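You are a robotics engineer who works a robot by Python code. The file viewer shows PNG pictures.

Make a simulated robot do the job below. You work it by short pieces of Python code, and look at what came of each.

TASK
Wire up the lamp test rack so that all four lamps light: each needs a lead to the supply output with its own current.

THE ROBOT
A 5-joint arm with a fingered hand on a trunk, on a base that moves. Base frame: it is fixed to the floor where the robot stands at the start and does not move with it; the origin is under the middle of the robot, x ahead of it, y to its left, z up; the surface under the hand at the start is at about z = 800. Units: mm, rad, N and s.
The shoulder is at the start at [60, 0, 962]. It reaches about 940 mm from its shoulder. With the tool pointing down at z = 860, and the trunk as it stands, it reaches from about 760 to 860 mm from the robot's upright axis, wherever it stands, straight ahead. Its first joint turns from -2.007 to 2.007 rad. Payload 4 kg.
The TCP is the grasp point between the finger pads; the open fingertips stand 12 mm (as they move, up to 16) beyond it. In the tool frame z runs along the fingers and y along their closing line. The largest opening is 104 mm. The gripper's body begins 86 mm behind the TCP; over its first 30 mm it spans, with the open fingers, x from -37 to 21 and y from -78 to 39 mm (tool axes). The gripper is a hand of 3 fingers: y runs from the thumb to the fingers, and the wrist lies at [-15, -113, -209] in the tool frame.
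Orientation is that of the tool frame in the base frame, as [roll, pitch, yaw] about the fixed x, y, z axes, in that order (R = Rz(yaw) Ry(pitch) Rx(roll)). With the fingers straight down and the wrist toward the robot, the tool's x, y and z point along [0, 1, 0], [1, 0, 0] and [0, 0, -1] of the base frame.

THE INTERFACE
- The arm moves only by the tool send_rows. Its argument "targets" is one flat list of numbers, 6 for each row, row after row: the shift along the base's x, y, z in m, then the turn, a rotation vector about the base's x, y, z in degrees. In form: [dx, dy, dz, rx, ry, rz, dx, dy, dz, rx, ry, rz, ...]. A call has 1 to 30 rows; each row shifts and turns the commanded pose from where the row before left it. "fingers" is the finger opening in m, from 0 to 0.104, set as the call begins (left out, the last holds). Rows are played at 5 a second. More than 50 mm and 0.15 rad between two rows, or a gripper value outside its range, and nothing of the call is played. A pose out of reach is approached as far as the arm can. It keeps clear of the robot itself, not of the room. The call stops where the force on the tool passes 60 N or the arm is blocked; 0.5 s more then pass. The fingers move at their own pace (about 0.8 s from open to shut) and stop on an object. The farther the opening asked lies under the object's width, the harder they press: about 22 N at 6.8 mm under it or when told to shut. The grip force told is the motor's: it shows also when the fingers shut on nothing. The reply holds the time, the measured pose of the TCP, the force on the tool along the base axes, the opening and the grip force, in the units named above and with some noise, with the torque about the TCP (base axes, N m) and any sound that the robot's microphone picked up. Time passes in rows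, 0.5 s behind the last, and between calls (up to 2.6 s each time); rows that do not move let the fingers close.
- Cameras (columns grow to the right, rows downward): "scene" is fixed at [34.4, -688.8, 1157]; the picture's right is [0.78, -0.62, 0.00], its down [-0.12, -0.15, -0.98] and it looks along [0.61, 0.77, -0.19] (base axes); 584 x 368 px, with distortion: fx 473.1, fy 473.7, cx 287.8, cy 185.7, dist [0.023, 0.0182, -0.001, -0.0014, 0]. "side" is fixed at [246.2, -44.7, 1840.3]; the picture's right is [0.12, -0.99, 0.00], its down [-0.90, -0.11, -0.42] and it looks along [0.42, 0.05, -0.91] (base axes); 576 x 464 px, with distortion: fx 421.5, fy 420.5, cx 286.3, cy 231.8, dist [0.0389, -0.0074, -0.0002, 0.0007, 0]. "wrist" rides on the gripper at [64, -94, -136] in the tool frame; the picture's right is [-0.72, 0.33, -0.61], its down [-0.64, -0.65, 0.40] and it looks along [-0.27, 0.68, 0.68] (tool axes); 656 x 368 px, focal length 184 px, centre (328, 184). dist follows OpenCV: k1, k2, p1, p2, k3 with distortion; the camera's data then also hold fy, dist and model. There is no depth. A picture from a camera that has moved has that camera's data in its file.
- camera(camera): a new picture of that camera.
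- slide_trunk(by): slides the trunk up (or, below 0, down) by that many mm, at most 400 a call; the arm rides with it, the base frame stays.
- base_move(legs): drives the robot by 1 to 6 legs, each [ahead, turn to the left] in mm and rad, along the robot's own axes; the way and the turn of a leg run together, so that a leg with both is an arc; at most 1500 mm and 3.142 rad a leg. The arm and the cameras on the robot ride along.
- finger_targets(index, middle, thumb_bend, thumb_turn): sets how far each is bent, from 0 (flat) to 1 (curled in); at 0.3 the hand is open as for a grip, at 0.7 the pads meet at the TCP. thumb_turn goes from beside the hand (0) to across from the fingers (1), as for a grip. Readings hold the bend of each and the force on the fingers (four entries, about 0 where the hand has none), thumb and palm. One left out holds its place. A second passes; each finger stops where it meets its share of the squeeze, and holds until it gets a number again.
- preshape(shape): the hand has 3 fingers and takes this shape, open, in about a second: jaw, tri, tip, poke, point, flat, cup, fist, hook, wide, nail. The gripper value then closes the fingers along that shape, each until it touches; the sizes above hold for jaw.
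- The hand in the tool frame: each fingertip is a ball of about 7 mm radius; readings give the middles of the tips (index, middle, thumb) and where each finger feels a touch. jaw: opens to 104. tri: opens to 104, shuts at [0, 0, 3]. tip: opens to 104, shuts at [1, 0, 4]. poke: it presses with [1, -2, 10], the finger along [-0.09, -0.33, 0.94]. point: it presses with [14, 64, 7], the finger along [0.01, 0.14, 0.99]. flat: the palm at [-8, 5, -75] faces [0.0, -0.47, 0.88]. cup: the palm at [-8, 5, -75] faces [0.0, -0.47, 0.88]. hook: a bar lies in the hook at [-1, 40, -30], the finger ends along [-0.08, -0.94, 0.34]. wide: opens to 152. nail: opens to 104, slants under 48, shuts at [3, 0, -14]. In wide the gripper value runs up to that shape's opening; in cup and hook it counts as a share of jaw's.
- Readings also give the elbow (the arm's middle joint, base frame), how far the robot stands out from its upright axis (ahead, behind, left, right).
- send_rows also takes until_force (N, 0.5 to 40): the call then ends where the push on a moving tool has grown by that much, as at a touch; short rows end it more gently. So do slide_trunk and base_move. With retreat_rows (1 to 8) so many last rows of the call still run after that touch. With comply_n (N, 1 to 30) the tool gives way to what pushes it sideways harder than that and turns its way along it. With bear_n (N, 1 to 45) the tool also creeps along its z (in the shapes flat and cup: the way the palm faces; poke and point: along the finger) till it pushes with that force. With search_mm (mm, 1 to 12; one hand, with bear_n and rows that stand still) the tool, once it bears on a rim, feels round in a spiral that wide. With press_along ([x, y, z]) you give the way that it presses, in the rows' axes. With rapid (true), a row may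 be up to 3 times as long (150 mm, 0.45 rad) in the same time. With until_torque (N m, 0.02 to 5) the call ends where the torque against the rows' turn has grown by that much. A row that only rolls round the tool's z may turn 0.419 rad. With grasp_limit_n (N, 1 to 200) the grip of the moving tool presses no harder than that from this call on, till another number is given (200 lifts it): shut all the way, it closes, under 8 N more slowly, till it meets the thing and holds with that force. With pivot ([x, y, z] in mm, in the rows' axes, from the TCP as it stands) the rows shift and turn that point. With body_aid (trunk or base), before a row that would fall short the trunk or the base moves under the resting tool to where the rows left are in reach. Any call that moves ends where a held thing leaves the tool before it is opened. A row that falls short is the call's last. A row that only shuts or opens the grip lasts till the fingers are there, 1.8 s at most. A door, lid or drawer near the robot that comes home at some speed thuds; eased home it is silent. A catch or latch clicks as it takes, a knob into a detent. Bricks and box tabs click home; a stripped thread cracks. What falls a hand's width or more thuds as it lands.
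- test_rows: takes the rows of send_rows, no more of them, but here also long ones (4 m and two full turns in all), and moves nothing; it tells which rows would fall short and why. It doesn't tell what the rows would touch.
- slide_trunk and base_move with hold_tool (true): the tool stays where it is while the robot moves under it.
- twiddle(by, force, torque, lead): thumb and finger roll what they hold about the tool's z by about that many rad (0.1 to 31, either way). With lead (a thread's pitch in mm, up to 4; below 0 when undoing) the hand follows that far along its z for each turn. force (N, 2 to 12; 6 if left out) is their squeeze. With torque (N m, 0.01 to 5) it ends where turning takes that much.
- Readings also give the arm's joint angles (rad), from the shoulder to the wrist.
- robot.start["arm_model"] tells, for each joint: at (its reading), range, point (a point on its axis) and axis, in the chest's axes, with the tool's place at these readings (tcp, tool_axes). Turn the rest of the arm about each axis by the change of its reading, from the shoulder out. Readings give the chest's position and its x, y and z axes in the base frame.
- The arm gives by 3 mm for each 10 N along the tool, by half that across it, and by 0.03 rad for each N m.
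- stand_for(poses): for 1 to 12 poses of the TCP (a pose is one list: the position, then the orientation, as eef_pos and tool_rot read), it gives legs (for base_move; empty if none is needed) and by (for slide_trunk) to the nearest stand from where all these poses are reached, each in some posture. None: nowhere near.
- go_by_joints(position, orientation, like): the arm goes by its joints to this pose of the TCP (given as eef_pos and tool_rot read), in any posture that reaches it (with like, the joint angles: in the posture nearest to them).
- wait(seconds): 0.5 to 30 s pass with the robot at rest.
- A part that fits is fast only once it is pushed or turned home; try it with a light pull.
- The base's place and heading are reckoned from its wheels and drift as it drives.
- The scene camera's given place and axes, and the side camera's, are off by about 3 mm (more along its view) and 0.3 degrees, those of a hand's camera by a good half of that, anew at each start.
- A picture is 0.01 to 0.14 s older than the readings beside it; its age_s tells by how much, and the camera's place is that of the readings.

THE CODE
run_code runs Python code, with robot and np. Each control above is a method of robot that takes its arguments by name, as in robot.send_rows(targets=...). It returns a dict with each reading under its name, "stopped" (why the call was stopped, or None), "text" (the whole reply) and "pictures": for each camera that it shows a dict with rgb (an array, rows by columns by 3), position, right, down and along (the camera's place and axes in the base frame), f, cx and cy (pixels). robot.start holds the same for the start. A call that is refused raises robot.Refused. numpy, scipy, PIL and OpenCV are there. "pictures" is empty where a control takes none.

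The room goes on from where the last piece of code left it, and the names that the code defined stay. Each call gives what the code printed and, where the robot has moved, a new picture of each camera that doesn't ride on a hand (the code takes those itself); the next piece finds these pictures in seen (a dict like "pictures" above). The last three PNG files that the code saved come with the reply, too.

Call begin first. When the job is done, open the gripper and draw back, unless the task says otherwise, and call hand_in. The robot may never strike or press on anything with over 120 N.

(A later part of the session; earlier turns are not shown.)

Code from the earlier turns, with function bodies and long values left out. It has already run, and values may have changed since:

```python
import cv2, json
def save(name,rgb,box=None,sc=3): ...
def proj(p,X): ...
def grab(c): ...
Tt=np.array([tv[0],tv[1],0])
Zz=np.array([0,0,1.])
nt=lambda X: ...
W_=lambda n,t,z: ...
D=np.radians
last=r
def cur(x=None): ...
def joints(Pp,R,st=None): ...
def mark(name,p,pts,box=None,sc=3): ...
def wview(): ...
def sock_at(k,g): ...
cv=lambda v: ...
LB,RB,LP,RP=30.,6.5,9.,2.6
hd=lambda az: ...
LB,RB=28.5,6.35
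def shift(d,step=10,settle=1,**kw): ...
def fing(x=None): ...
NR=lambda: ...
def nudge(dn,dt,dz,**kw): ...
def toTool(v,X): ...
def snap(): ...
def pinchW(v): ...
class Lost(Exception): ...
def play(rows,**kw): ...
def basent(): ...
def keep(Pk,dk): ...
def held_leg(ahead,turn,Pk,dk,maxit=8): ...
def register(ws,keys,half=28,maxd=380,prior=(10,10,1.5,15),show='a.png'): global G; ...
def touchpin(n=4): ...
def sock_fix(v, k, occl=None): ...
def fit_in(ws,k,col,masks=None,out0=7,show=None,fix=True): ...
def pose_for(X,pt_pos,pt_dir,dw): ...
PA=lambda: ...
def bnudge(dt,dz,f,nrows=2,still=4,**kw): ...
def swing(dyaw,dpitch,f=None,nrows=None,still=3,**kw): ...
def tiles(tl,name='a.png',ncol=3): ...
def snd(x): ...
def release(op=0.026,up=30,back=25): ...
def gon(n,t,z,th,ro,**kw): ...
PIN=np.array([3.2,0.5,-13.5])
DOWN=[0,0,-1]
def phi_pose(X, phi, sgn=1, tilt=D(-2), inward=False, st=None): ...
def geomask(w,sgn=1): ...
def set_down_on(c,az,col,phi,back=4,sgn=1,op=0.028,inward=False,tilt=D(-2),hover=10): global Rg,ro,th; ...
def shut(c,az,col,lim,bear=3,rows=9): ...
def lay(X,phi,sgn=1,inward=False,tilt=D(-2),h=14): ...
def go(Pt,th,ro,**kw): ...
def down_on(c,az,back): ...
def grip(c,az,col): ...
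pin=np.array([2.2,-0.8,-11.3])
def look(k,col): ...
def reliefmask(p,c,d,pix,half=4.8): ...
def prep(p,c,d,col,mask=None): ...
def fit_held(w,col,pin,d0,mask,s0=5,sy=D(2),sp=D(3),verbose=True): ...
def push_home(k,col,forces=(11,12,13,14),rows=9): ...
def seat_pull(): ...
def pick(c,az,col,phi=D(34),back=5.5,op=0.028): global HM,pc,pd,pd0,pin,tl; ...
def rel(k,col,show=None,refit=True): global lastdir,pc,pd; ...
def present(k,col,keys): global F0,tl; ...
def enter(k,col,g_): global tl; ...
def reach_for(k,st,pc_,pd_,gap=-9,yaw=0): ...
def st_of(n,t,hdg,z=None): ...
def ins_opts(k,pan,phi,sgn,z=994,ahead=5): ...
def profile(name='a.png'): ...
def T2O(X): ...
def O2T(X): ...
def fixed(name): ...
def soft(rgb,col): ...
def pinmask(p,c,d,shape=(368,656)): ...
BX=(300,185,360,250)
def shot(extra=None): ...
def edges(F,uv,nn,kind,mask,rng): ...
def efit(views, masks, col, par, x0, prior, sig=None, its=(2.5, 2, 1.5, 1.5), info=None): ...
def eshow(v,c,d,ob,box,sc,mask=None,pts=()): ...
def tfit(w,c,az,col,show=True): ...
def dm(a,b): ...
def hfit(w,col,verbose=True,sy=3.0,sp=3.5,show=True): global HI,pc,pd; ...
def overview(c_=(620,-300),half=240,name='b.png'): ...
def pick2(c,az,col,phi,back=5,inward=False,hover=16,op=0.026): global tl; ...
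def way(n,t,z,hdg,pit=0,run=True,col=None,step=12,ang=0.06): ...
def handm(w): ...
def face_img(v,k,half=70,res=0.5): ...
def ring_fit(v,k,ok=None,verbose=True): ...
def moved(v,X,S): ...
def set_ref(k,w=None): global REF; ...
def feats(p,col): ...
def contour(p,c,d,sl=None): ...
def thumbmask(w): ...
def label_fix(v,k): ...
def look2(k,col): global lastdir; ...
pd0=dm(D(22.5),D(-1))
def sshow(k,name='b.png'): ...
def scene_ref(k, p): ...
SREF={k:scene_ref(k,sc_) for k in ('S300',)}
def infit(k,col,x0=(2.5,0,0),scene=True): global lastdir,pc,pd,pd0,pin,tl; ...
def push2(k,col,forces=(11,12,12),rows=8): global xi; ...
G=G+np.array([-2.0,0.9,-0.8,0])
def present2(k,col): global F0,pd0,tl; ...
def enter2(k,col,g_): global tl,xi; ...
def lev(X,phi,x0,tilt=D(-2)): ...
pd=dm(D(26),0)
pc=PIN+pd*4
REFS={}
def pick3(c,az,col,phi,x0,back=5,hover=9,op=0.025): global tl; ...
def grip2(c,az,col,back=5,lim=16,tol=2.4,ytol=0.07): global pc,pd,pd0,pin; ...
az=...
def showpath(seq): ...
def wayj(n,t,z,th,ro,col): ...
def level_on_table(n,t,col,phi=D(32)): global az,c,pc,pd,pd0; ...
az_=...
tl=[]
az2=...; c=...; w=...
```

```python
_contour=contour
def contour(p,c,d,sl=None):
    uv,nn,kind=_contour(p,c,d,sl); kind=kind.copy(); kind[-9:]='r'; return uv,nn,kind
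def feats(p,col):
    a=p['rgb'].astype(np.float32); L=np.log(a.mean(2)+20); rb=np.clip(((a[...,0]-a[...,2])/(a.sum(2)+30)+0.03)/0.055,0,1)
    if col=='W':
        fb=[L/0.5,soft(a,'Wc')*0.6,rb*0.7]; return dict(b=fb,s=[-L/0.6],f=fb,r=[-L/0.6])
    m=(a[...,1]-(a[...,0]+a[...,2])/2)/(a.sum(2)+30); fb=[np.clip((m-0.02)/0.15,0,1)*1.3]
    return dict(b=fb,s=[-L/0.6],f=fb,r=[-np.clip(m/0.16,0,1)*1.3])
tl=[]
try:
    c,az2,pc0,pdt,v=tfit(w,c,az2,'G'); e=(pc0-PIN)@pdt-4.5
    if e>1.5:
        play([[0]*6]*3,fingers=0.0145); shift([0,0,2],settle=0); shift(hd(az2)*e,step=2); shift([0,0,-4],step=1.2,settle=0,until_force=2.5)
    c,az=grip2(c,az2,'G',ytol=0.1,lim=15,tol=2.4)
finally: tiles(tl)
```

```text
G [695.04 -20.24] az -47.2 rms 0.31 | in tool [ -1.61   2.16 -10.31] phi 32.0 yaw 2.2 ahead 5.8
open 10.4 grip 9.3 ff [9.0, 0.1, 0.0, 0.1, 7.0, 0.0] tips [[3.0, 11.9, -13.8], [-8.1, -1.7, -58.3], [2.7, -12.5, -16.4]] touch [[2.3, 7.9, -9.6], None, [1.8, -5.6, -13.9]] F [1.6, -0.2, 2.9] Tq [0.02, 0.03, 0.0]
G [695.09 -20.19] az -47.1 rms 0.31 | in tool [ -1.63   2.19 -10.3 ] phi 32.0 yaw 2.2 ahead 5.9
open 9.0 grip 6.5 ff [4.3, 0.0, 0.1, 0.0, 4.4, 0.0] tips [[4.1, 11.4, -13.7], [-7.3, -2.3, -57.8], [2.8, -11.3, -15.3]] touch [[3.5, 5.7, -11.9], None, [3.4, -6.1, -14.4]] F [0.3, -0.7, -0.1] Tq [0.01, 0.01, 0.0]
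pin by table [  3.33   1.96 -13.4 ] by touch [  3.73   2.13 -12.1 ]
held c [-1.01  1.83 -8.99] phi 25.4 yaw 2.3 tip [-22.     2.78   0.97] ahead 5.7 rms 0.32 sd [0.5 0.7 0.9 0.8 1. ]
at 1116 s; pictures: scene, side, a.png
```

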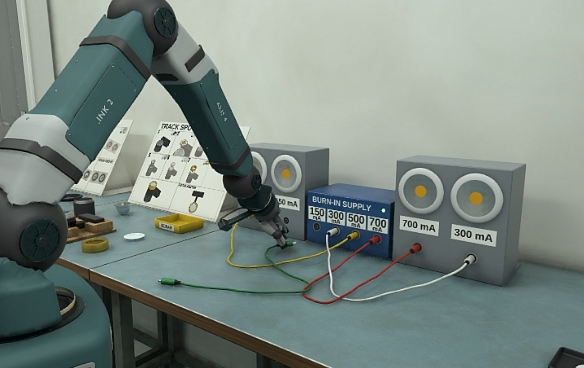

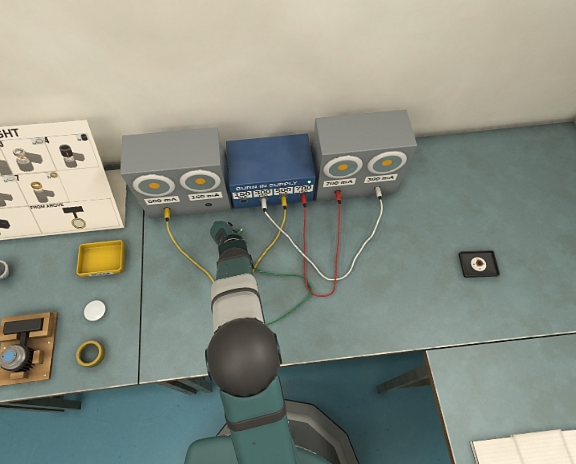

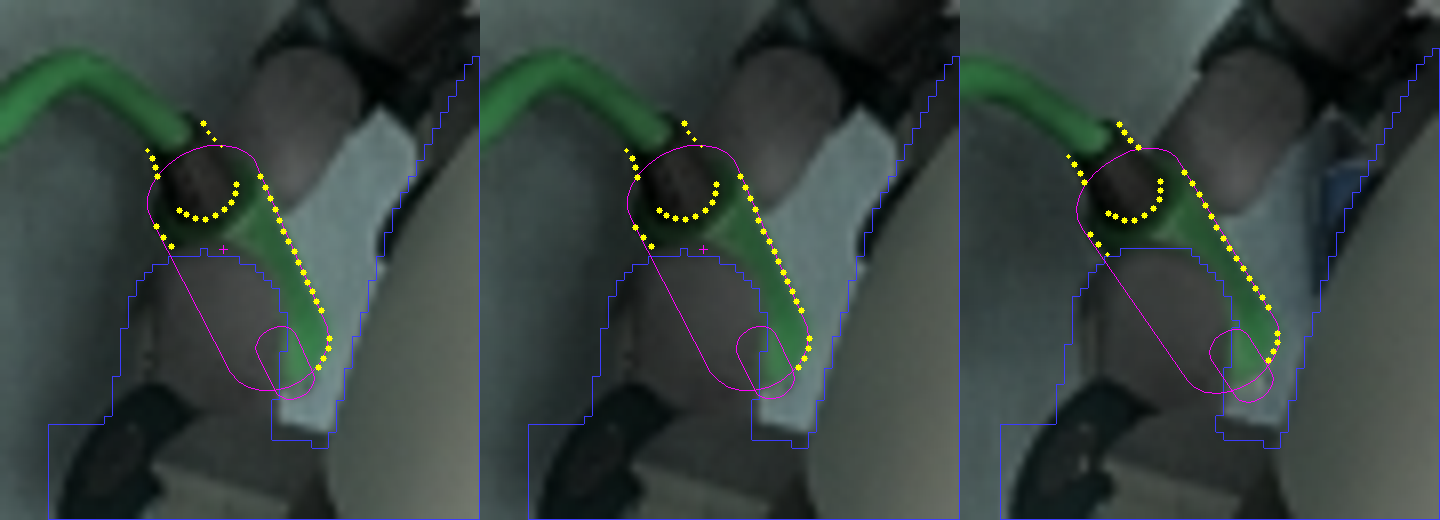

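```python
tl=[]
try:
    play([[0]*6]*4,fingers=0.0,grasp_limit_n=19); fing(); pd0=pd.copy(); hfit(wview(),'G')
    way(697,-30,850,-35,0,col='G',step=8); way(702,-47,858,0,0,col='G',step=8)
    pinT=touchpin(3); print(pinT,pin); pin=(pin+pinT)/2
finally: tiles(tl,'b.png')
REF=REFS['S150']
r_=present2('S150','G'); sshow('S150','c.png')
```

```text
open 8.4 grip 8.9 ff [6.4, 0.1, 0.0, 0.0, 6.3, 0.0] tips [[3.3, 10.5, -13.3], [-7.3, -2.3, -57.8], [2.8, -11.3, -15.3]] touch [[2.0, 5.6, -10.9], None, [1.8, -5.7, -10.6]] F [-0.5, 0.0, -0.2] Tq [-0.01, -0.01, 0.01]
held c [-1.02  1.72 -9.06] phi 22.6 yaw 1.8 tip [-22.48   2.45  -0.14] ahead 5.6 rms 0.31 sd [0.5 0.7 0.9 0.8 1. ]
go err [ 0.62 -0.14 -0.52] [0.03 0.15] F [0.3, -0.4, -0.3]
   8.2 [6.7, 0.0, 0.0, 0.0, 6.5, 0.1] [3.3, 10.5, -13.3] [4.3, -11.6, -15.2]
held c [ 0.11  1.33 -9.8 ] phi 17.8 yaw -1.9 tip [-22.02   0.54  -2.68] ahead 4.2 rms 0.38 sd [0.5 0.7 0.9 0.9 1. ]
go err [-1.24  0.91  0.47] [0.03 0.39] F [-0.6, 0.1, -0.1]
   7.5 [5.7, 0.0, 0.0, 0.1, 5.6, 0.0] [4.0, 10.2, -12.9] [4.6, -10.7, -15.1]
held c [ 0.27  1.26 -9.85] phi 17.6 yaw 1.7 tip [-21.89   1.95  -2.84] ahead 4.0 rms 0.34 sd [0.6 0.8 1.  0.9 0.9]
[  2.62   1.93 -10.32] [  3.53   2.05 -12.75]
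reach 628 tilt 37
go err [-1.5  -1.32  0.22] [-0.18 -0.09] F [0.2, -0.6, -0.3]
gap 33.4 sock-tip t 1.1 z -3.6 | if on face: t -2.4 z 31.9 | fix [-0.3 -0.9 -0.4] (7861, 0.11) | yaw 1.7 pitch 1.4 | tip tool [-22.8   2.5  -3.2] ahead 3.9
go err [ 1.15  2.31 -0.29] [ 0.17 -0.17] F [-0.2, 0.4, -0.5]
gap 13.0 sock-tip t -0.6 z 1.2 | if on face: t -1.8 z 15.8 | fix [-0.4  0.1 -0.6] (5690, 0.19) | yaw 1.3 pitch 0.1 | tip tool [-23.    2.6  -3.6] ahead 4.0
gap 8.2 sock-tip t 0.4 z -0.7 | if on face: t -0.3 z 8.5 | fix [0.3 0.4 0.3] (4555, 0.25) | yaw 1.0 pitch 0.1 | tip tool [-23.    2.7  -3.7] ahead 3.9
gap 4.1 sock-tip t 0.6 z -0.7 | if on face: t 0.2 z 3.9 | fix [-0.4 -0.4 -0.3] (3844, 0.29) | yaw 0.9 pitch -0.1 | tip tool [-23.    2.7  -3.6] ahead 4.0
gap 4.0 sock-tip t 0.6 z -0.7 | if on face: t 0.2 z 3.8 | fix [-0.4 -0.4 -0.4] (3833, 0.29) | yaw 0.9 pitch 0.1 | tip tool [-23.    2.7  -3.6] ahead 4.0
gap 2.8 sock-tip t 0.8 z -0.2 | if on face: t 0.6 z 2.9 | fix [-0.2 -0.9  0. ] (4079, 0.27) | yaw -0.8 pitch 0.8 | tip tool [-22.5   1.9  -3.5] ahead 3.5
open 7.3 grip 8.5 ff [6.7, 0.0, 0.0, 0.0, 6.7, 0.1] tips [[3.3, 11.6, -12.9], [-7.3, -2.3, -57.8], [2.9, -10.9, -14.8]] touch [[2.7, 6.5, -10.4], None, [1.3, -6.0, -9.1]] F [0.2, 0.0, -1.2] Tq [0.02, 0.01, -0.01]
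at 1132 s; pictures: scene, side, b.png, a.png, c.png
```

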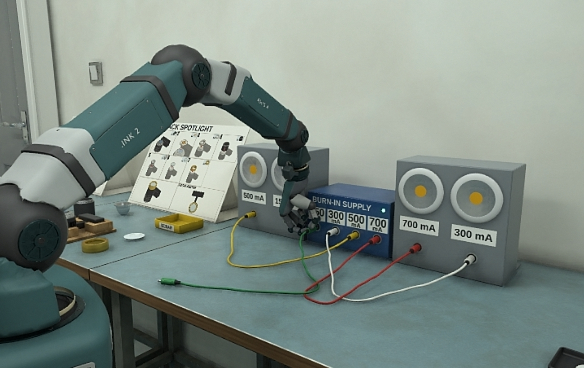

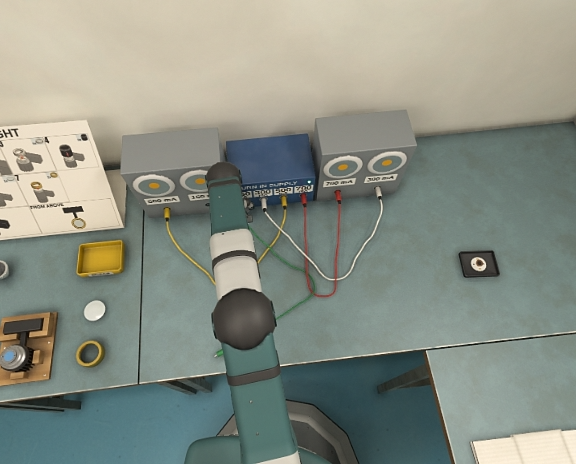

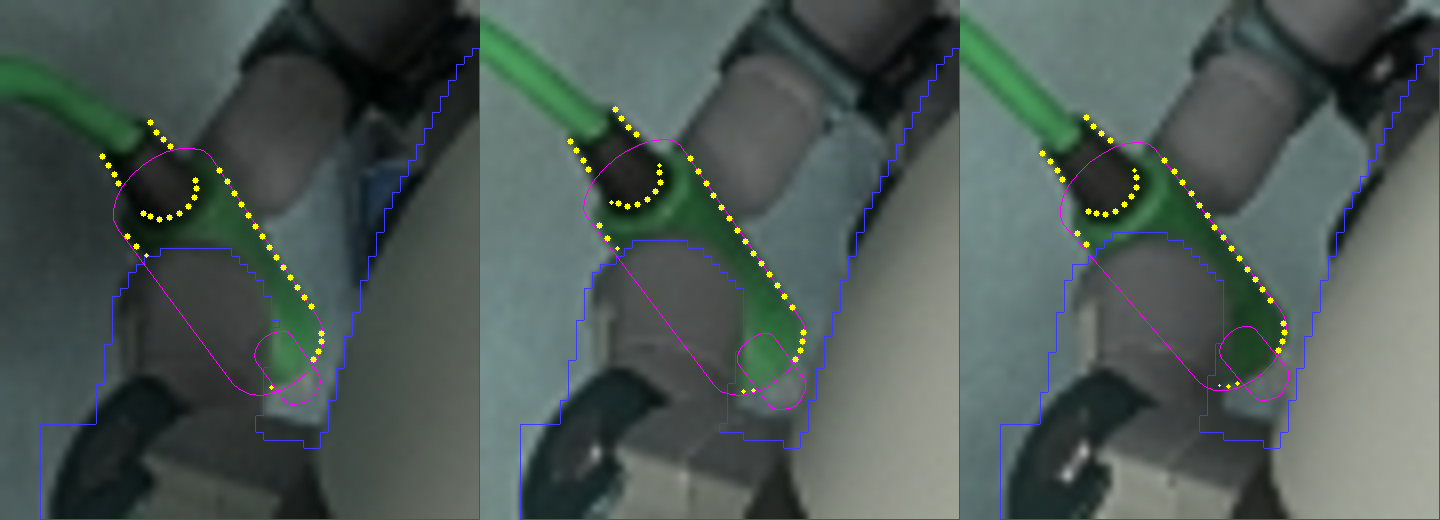

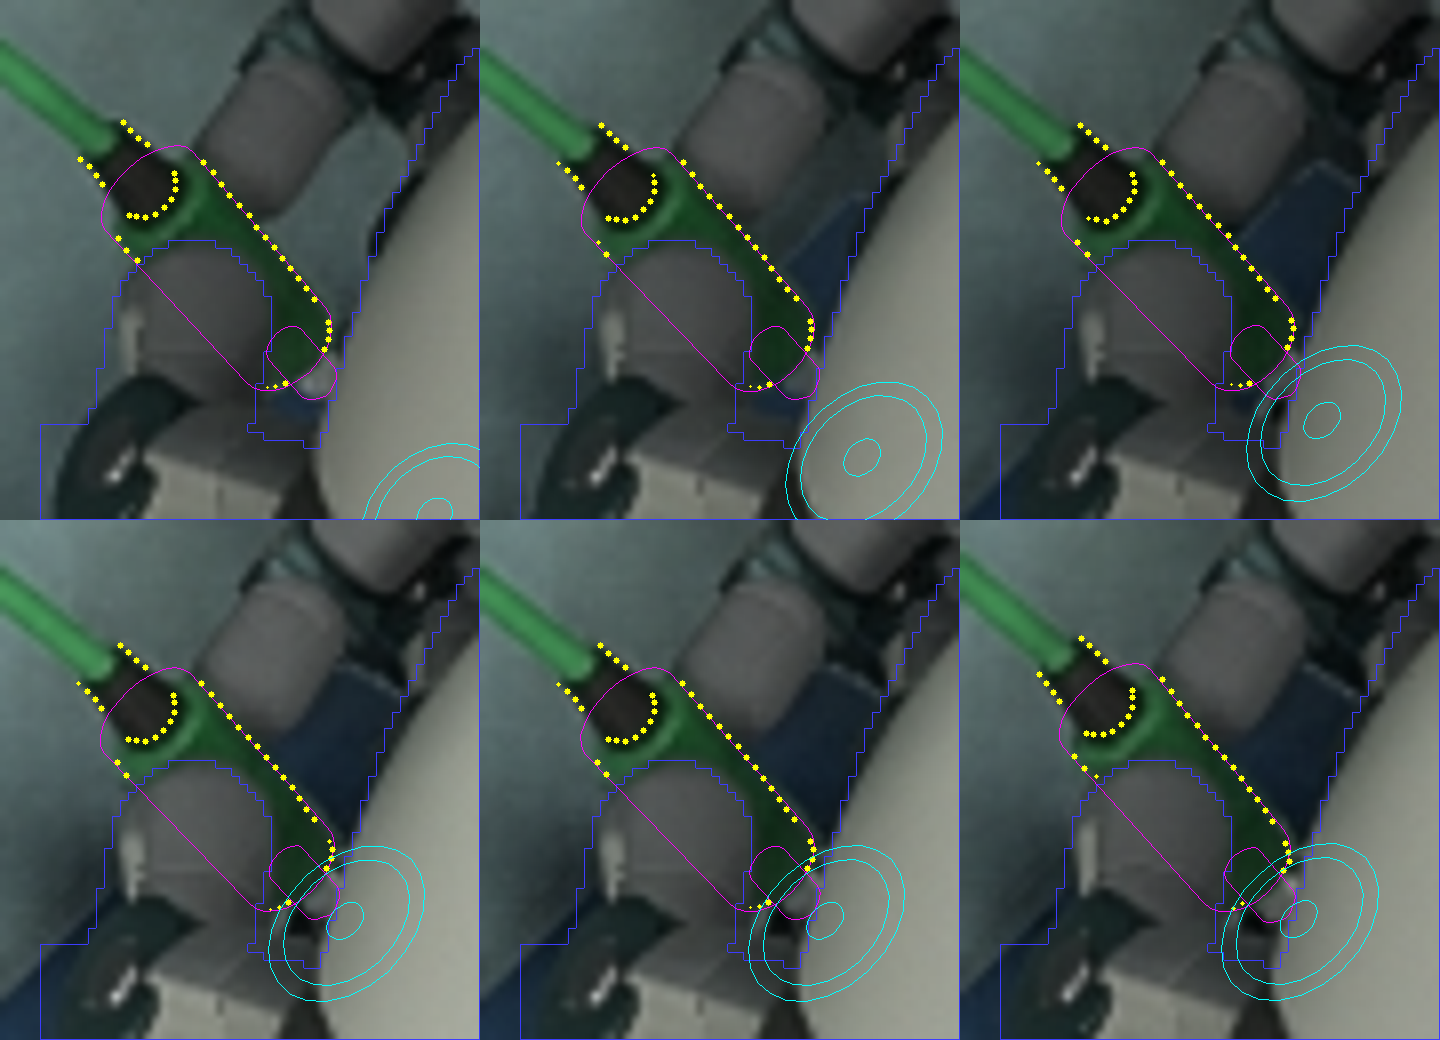

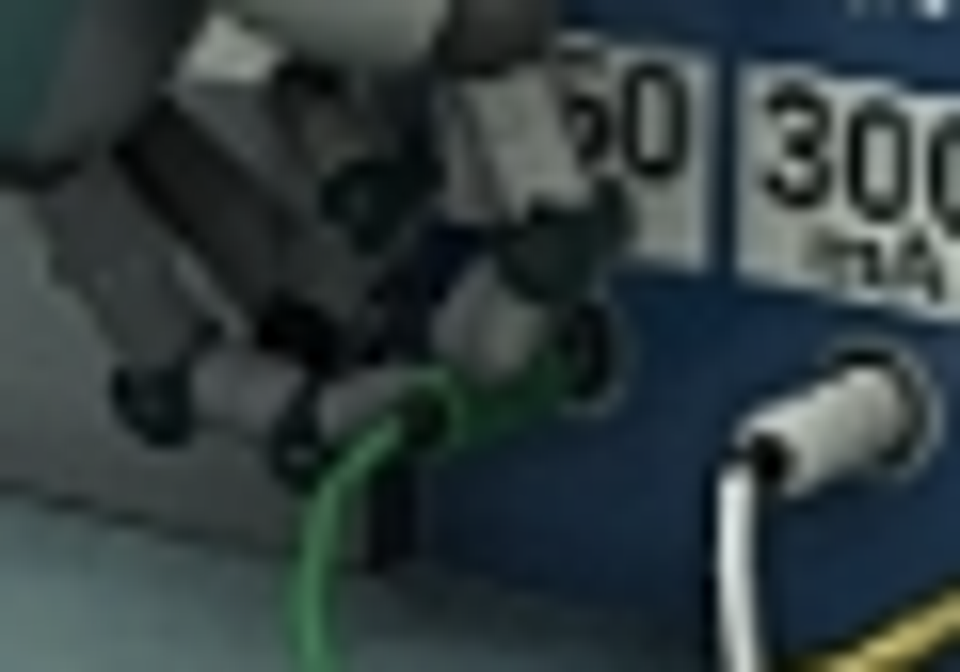

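```python
enter2('S150','G',r_[0])
save('b.png',grab('side')['rgb'],(190,150,280,230),10)
```

```text
STOP stopped in row 10: the force on the tool changed by as much as was asked; the commanded po
open 0.8 grip 12.2 ff [0.0, 0.0, 0.1, 0.1, 0.1, 0.0] tips [[3.9, 6.2, -14.7], [-8.1, -2.2, -58.8], [4.7, -6.6, -17.1]] touch None F [-0.6, 1.0, -0.4] Tq [0.05, 0.0, 0.01]
[0.07 0.29 0.4 ] [ 3.59 -0.45  0.6 ]
Traceback (most recent call last):
  File "code148", line 2, in <module>
    enter2('S150','G',r_[0])
    ~~~~~~^^^^^^^^^^^^^^^^^^
  File "code134", line 7, in enter2
    finally: tiles(tl)
             ~~~~~^^^^
  File "code55", line 3, in tiles
    tl=tl+[tl[0]*0]*(-len(tl)%ncol); Image.fromarray(np.vstack([np.hstack(tl[i:i+ncol]) for i in range(0,len(tl),ncol)])).save(name)
           ~~^^^
IndexError: list index out of range
at 1135 s; pictures: scene, side
```

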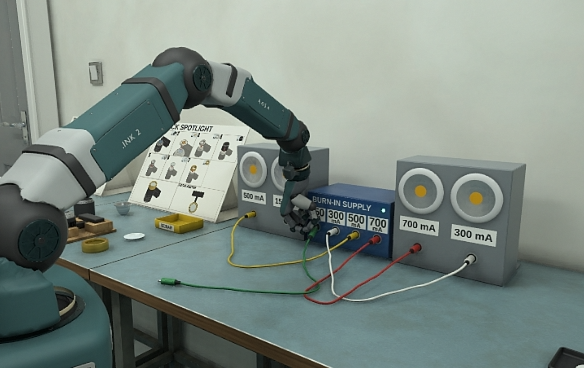

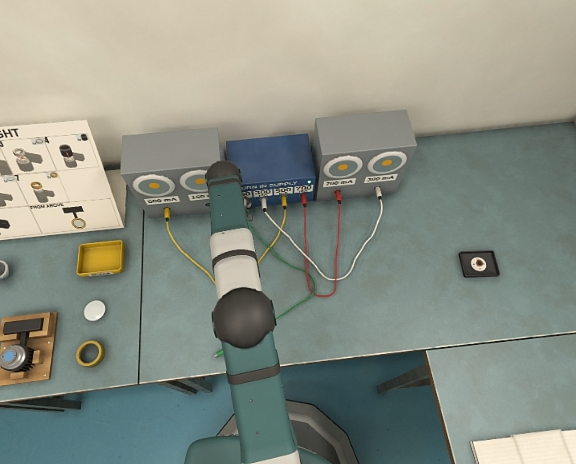

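```python
w=wview(); fing(); save('a.png',w['rgb'],(270,160,390,290),8); sshow('S150','b.png')
```

```text
open 0.0 grip 18.9 ff [0.0, 0.1, 0.1, 0.0, 0.0, 0.0] tips [[3.8, 5.1, -15.3], [-7.4, -3.2, -58.1], [3.6, -4.5, -17.7]] touch None F [0.2, 0.3, -0.8] Tq [0.01, 0.01, -0.03]
at 1135 s; pictures: a.png, b.png
```

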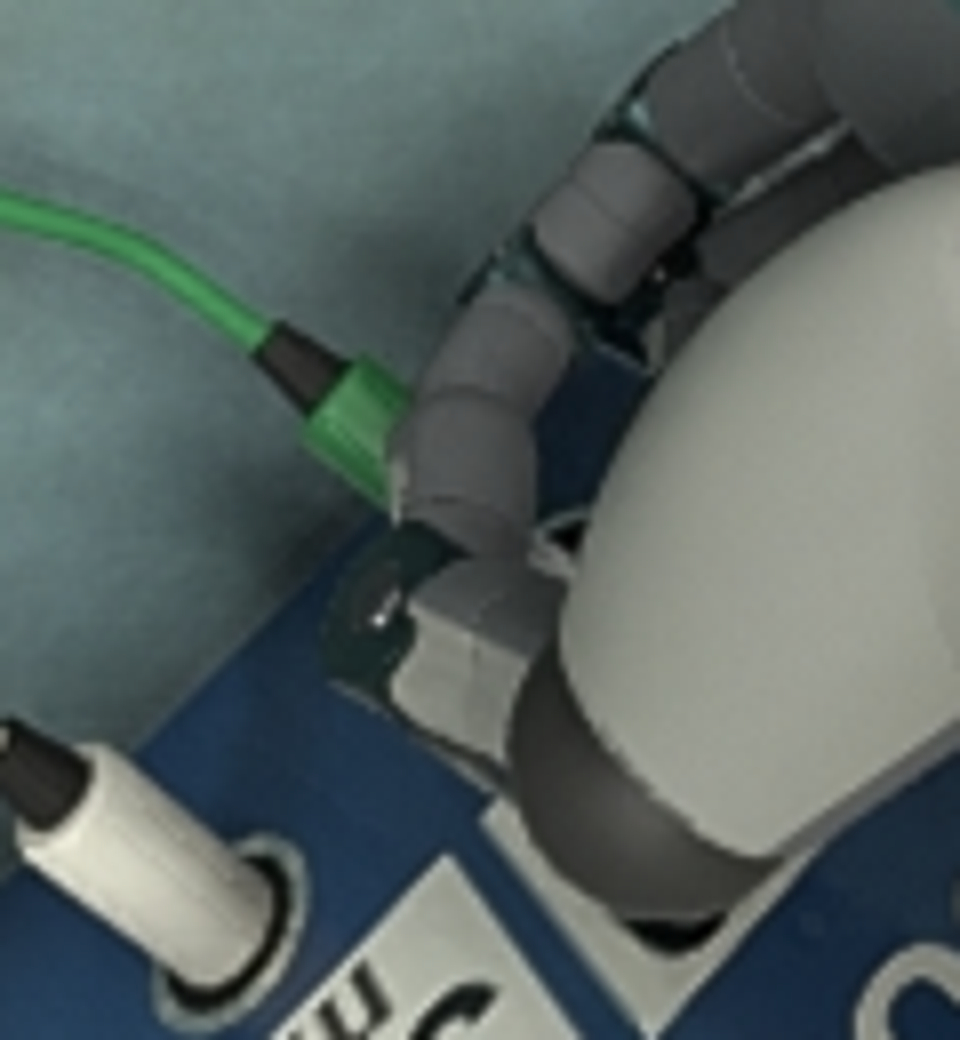

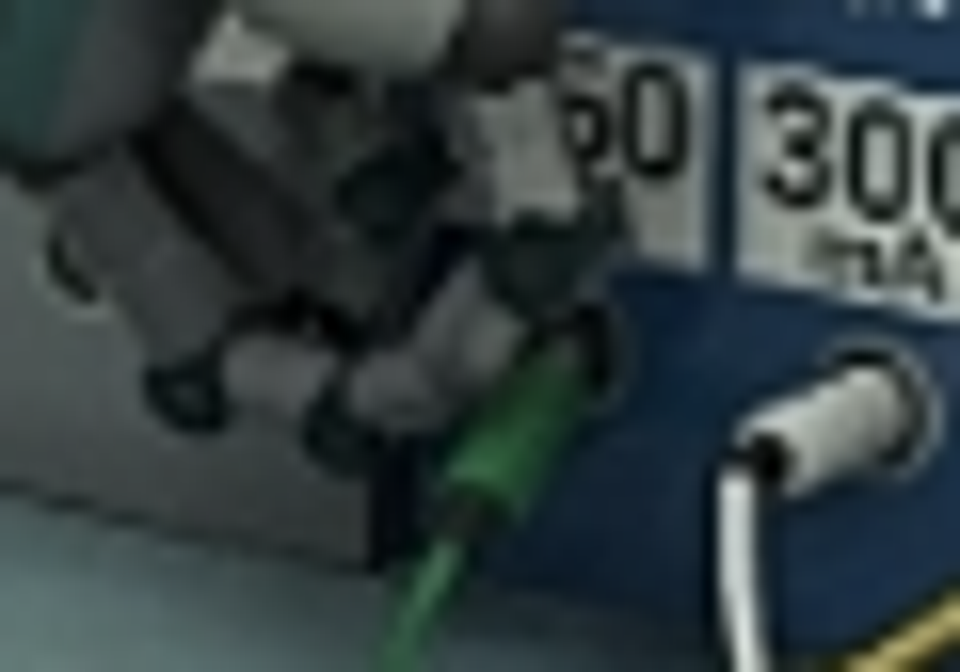

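```python
R=cur()[1]; shift(-R[:,2]*16-NR()*4,step=4); shift(-NR()*25+Tt*28+Zz*8,step=8,settle=2)
play([[0]*6]*4,fingers=0.026,grasp_limit_n=200)
def hangfit(k,col,x0,ws=None,show=True):
    w=ws or wview(); v=label_fix(cv(w),k); s=dict(SREF[k]); s['rgb']=grab('scene')['rgb']; S=sock_at(k,G); n=NR(); t=np.cross(Zz,n)
    u=(S-v['position']); u/=np.linalg.norm(u)
    dd=lambda x:(n*np.cos(D(x[1]))+t*np.sin(D(x[1])))*np.cos(D(x[2]))+Zz*np.sin(D(x[2]))
    cc=lambda x:S+t*x[3]+Zz*x[4]-dd(x)*(LB/2+LP-x[0])
    def vv(x): p=dict(v); p['position']=v['position']+u*x[5]; return p
    inf={}; m=thumbmask(w)
    x=efit([v,s],[m,None],col,lambda x,i:([vv(x),s][i],cc(x),dd(x)),[*x0,0,0,0],lambda x:np.r_[(x[0]-2)/1.5,x[3:5]/0.7,x[5]/1.0],sig=[0.5,0.5],its=(3,2,1.5,1.5),info=inf)
    print('in %.1f yaw %.1f pitch %.1f'%tuple(x[:3]),x[3:].round(1),'sd',np.sqrt(np.diag(inf['cov']))[:3].round(1),'rms %.2f'%inf['rms'],nt(v['fix']).round(1),v['q'])
    uu=proj(v,cc(x))[0].astype(int); tl.append(eshow(vv(x),cc(x),dd(x),inf['obs'][0],(uu[0]-30,uu[1]-33,uu[0]+30,uu[1]+32),8,m,[S,pinchW(v)]))
    uu=proj(s,cc(x))[0].astype(int); im=eshow(s,cc(x),dd(x),inf['obs'][1],(uu[0]-15,uu[1]-16,uu[0]+15,uu[1]+16),16,None,[S]); tl.append(np.vstack([im,im[:8]*0]))
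    return x,cc(x),dd(x),vv(x)
tl=[]
try: xh,ch,dh,vh=hangfit('S150','G',(2,0,24))
finally: tiles(tl)
save('b.png',vh['rgb'],(220,140,420,330),5)
```

```text
in -0.5 yaw -0.9 pitch 25.3 [-4.   0.3  0. ] sd [0.4 1.4 1.5] rms 0.54 [ 0.1 -0.5  0.3] (11784, 0.14)
at 1140 s; pictures: scene, side, a.png, b.png
```

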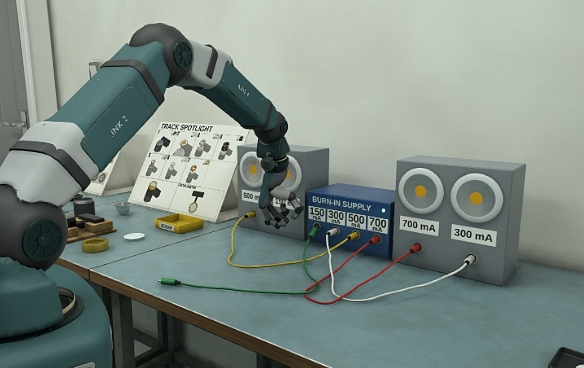

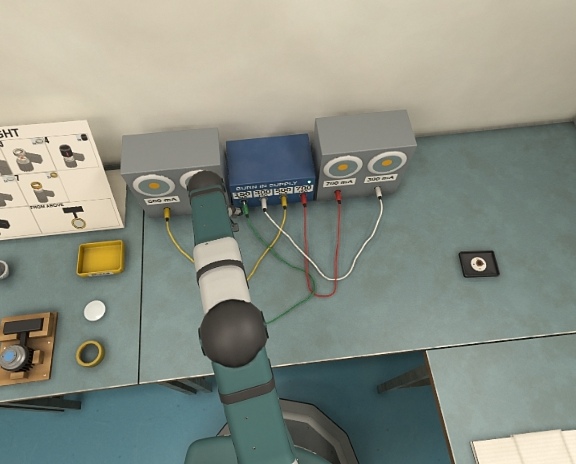

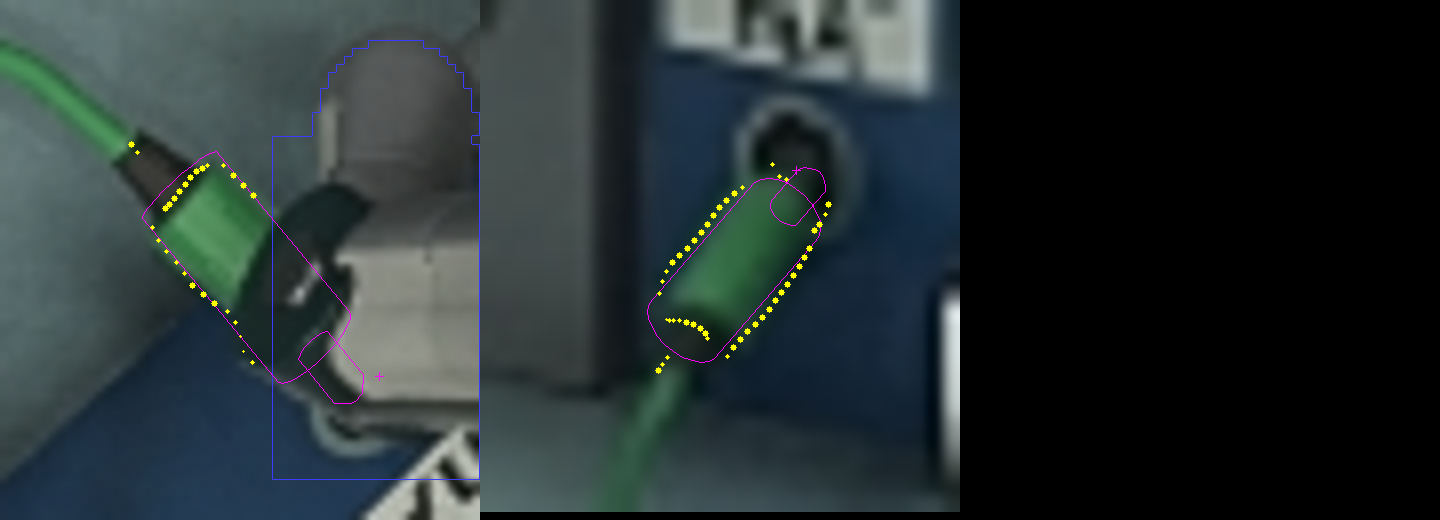

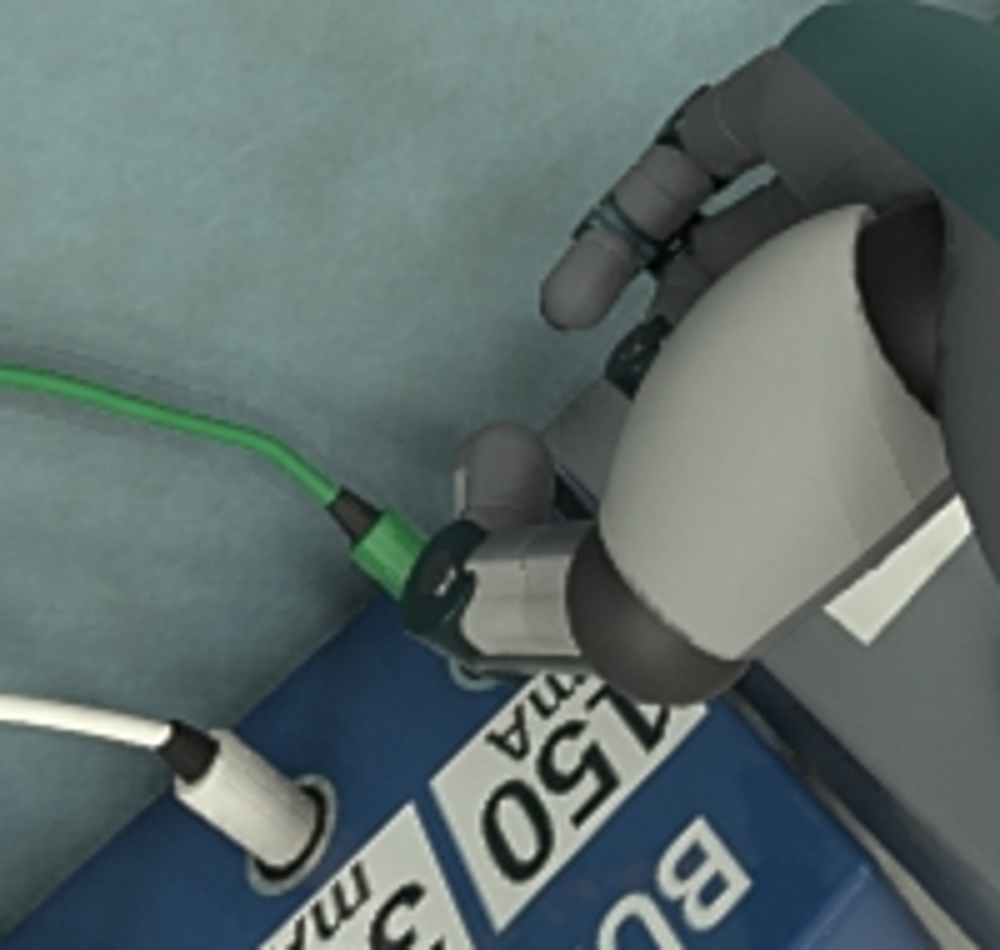

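```python
nudge(0,27,0,settle=2)
tl=[]
_tm=thumbmask
def openmask(w):
    m=handm(w).astype(np.uint8); cv2.fillPoly(m,[np.array([[299,250],[304,238],[310,224],[330,224],[345,280],[312,277],[300,266]])],1); return m>0
thumbmask=openmask
try: xh,ch,dh,vh=hangfit('S150','G',(1.5,4,25))
finally: thumbmask=_tm; tiles(tl)
save('b.png',vh['rgb'],(220,170,380,330),6)
```

```text
Traceback (most recent call last):
  File "code151", line 9, in <module>
    finally: thumbmask=_tm; tiles(tl)
                            ~~~~~^^^^
  File "code55", line 3, in tiles
    tl=tl+[tl[0]*0]*(-len(tl)%ncol); Image.fromarray(np.vstack([np.hstack(tl[i:i+ncol]) for i in range(0,len(tl),ncol)])).save(name)
           ~~^^^
IndexError: list index out of range
at 1141 s; pictures: scene, side
```

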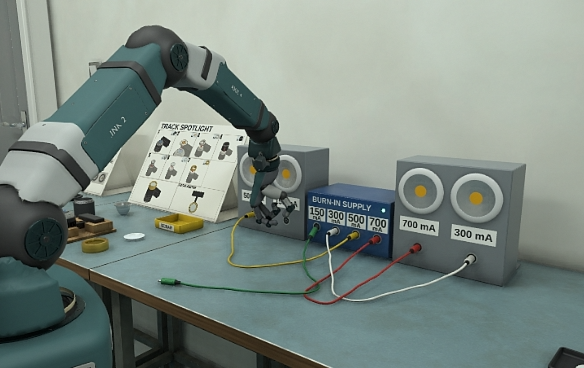

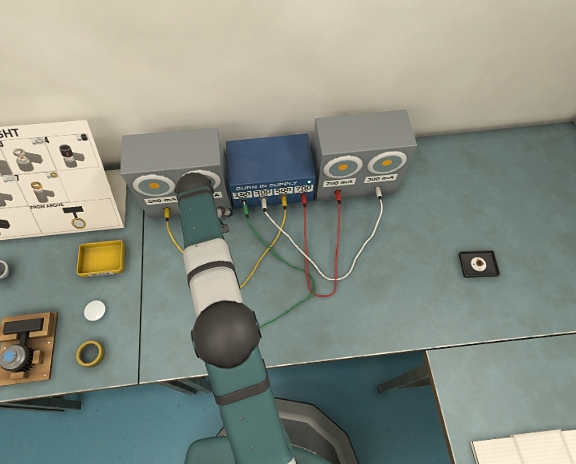

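```python
def handm(w):
    m=np.zeros((368,656),np.uint8)
    cv2.fillPoly(m,[np.array([[308,195],[322,196],[335,177],[355,158],[378,138],[440,150],[656,150],[656,368],[480,368],[478,310],[440,290],[420,270],[408,243],[375,272],[360,285],[345,283],[333,274],[312,266],[300,252],[303,238],[311,232],[310,218]])],1)
    return m>0
tl=[]; thumbmask=openmask
try: xh,ch,dh,vh=hangfit('S150','G',(1.5,4,25))
finally: thumbmask=_tm
tiles(tl); save('b.png',vh['rgb'],(220,170,380,330),6)
```

```text
in 0.4 yaw 8.3 pitch 29.4 [-0.3  1.1  3.8] sd [0.5 0.7 1.6] rms 0.32 [-0.3  0.8 -0.7] (15352, 0.16)
at 1141 s; pictures: a.png, b.png
```

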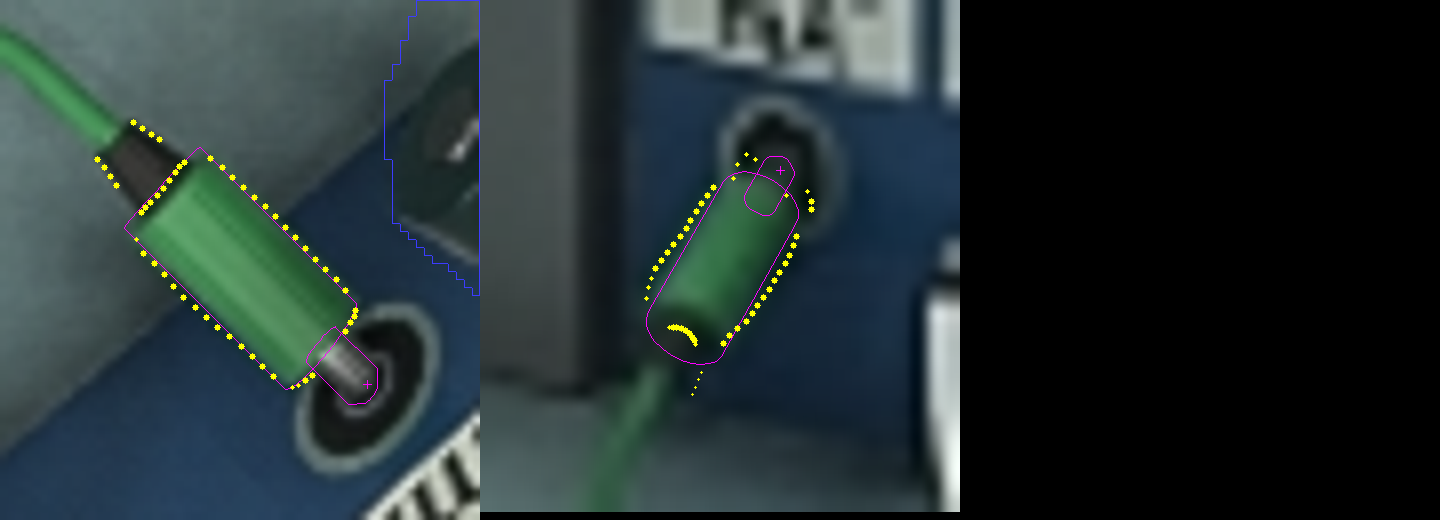

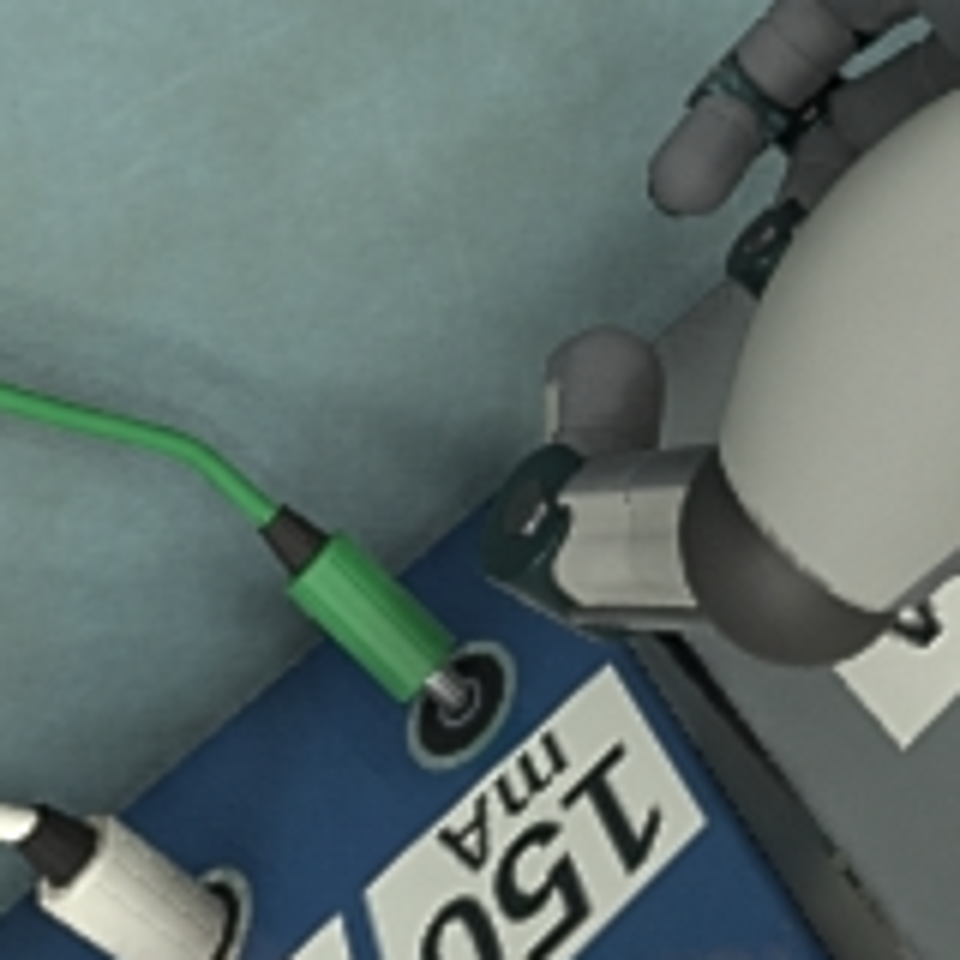

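```python
def feats(p,col):
    a=p['rgb'].astype(np.float32); L=np.log(a.mean(2)+20); rb=np.clip(((a[...,0]-a[...,2])/(a.sum(2)+30)+0.03)/0.055,0,1)
    if col=='W':
        fb=[L/0.5,soft(a,'Wc')*0.6,rb*0.7]; return dict(b=fb,s=[-L/0.6],f=fb,r=[-L/0.6])
    m=(a[...,1]-(a[...,0]+a[...,2])/2)/(a.sum(2)+30); fb=[np.clip((m-0.02)/0.24,0,1)*1.6]
    return dict(b=fb,s=[-L/0.6],f=fb,r=[-np.clip(m/0.2,0,1)*1.4])
def hangfit(k,col,x0,ws=None):
    w=ws or wview(); v=label_fix(cv(w),k); s=dict(SREF[k]); s['rgb']=grab('scene')['rgb']; S=sock_at(k,G); n=NR(); t=np.cross(Zz,n)
    u=(S-v['position']); u/=np.linalg.norm(u)
    dd=lambda x:(n*np.cos(D(x[1]))+t*np.sin(D(x[1])))*np.cos(D(x[2]))+Zz*np.sin(D(x[2]))
    cc=lambda x:S+t*x[3]+Zz*x[4]-dd(x)*(LB/2+LP-x[0])
    def vv(x): p=dict(v); p['position']=v['position']+u*x[5]; return p
    inf={}; m=thumbmask(w)
    x=efit([v,s],[m,None],col,lambda x,i:([vv(x),s][i],cc(x),dd(x)),[*x0,0,0,0],lambda x:np.r_[(x[0]-2)/1.5,x[3:5]/0.7,x[5]/0.3],sig=[0.5,0.8],its=(3,2,1.5,1.5),info=inf)
    print('in %.1f yaw %.1f pitch %.1f'%tuple(x[:3]),x[3:].round(1),'sd',np.sqrt(np.diag(inf['cov']))[:3].round(1),'rms %.2f'%inf['rms'],nt(v['fix']).round(1),v['q'],'centre',nt(cc(x)-S).round(1))
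    uu=proj(v,cc(x))[0].astype(int); tl.append(eshow(vv(x),cc(x),dd(x),inf['obs'][0],(uu[0]-30,uu[1]-33,uu[0]+30,uu[1]+32),8,m,[S,pinchW(v)]))
    uu=proj(s,cc(x))[0].astype(int); im=eshow(s,cc(x),dd(x),inf['obs'][1],(uu[0]-15,uu[1]-16,uu[0]+15,uu[1]+16),16,None,[S]); tl.append(np.vstack([im,im[:8]*0]))
    return x,cc(x),dd(x),vv(x)
tl=[]; thumbmask=openmask
try: xh,ch,dh,vh=hangfit('S150','G',(1.5,7,27))
finally: thumbmask=_tm
HS=np.array([(3,18,-13,7),(5,33,-17,7.5),(8,50,-37,8.5),(12,30,-82,10),(-9,3,-31,7.5),(-12,30,-34,8.5),(-18,30,-82,10),(3,-19,-15,7),(3,-40,-22,8.5),(5,-47,-55,11),(-15,-55,-128,33),(-15,-113,-209,48)])
def clear(Pp,R,k='S150'):
    X=Pp+HS[:,:3]@R.T; return 'table %.0f'%(X[:,2]-HS[:,3]-800).min(),'face',((sock_at(k,G)-X)@NR()-HS[:,3]).round()
PIN2=np.array([3.2,0.5,-14.6])
for ph in (0,8,15):
    Pp,th,ro,R=pose_for(ch-dh*5,PIN2,dm(D(ph),D(2)),dh); print(ph,np.degrees([th,ro]).round(),round(joints(Pp,R)[1]),clear(Pp,R))
Pp,th,ro,R=pose_for(ch-dh*5,PIN2,dm(D(8),D(2)),dh)
play([[0]*6]*2,fingers=0.024)
go(Pp-R[:,2]*40+Tt*10,th,ro,step=8,ang=0.05); go(Pp-R[:,2]*18,th,ro,step=6,settle=2); fing()
xh2,ch2,dh2,vh=hangfit('S150','G',xh[:3]); tiles(tl,ncol=4); print('in tool',toTool(vh,ch2-dh2*5))
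```

```text
in 0.1 yaw 8.7 pitch 30.5 [-0.5  0.9  0.1] sd [0.4 0.8 1.8] rms 0.29 [-0.3  0.8 -0.7] (15352, 0.16) centre [-19.7  -3.6 -10.9]
0 [148. -92.] 559 ('table 6', 'face', array([12., 12., 19., 47., 14.,  5., 22., 22., 28., 45., 43., 81.]))
8 [142. -97.] 534 ('table 5', 'face', array([ 12.,  12.,  21.,  54.,  16.,   8.,  31.,  22.,  29.,  50.,  57., 104.]))
15 [ 136. -101.] 515 ('table 2', 'face', array([ 12.,  11.,  22.,  59.,  19.,  11.,  38.,  22.,  30.,  53.,  69., 123.]))
go err [-0.5  -0.54 -0.16] [0.13 0.12] F [0.9, -0.2, -0.2]
go err [-0.46  0.59  0.54] [ 0.3  -0.28] F [-0.3, -0.2, -0.6]
open 23.9 grip 0.0 ff [0.1, 0.1, 0.0, 0.1, 0.0, 0.0] tips [[2.3, 18.7, -14.1], [-9.4, -3.8, -46.7], [1.7, -19.2, -15.3]] touch None F [-0.3, -0.2, -0.6] Tq [0.01, -0.01, 0.01]
in 3.1 yaw 8.8 pitch 37.1 [-0.1  0.5  0. ] sd [0.6 0.7 1.9] rms 0.22 [-0.2 -0.4 -0.7] (5524, 0.16) centre [-15.8  -2.6 -11.7]
in tool [-0.53  4.34  5.69]
at 1146 s; pictures: scene, side, a.png
```

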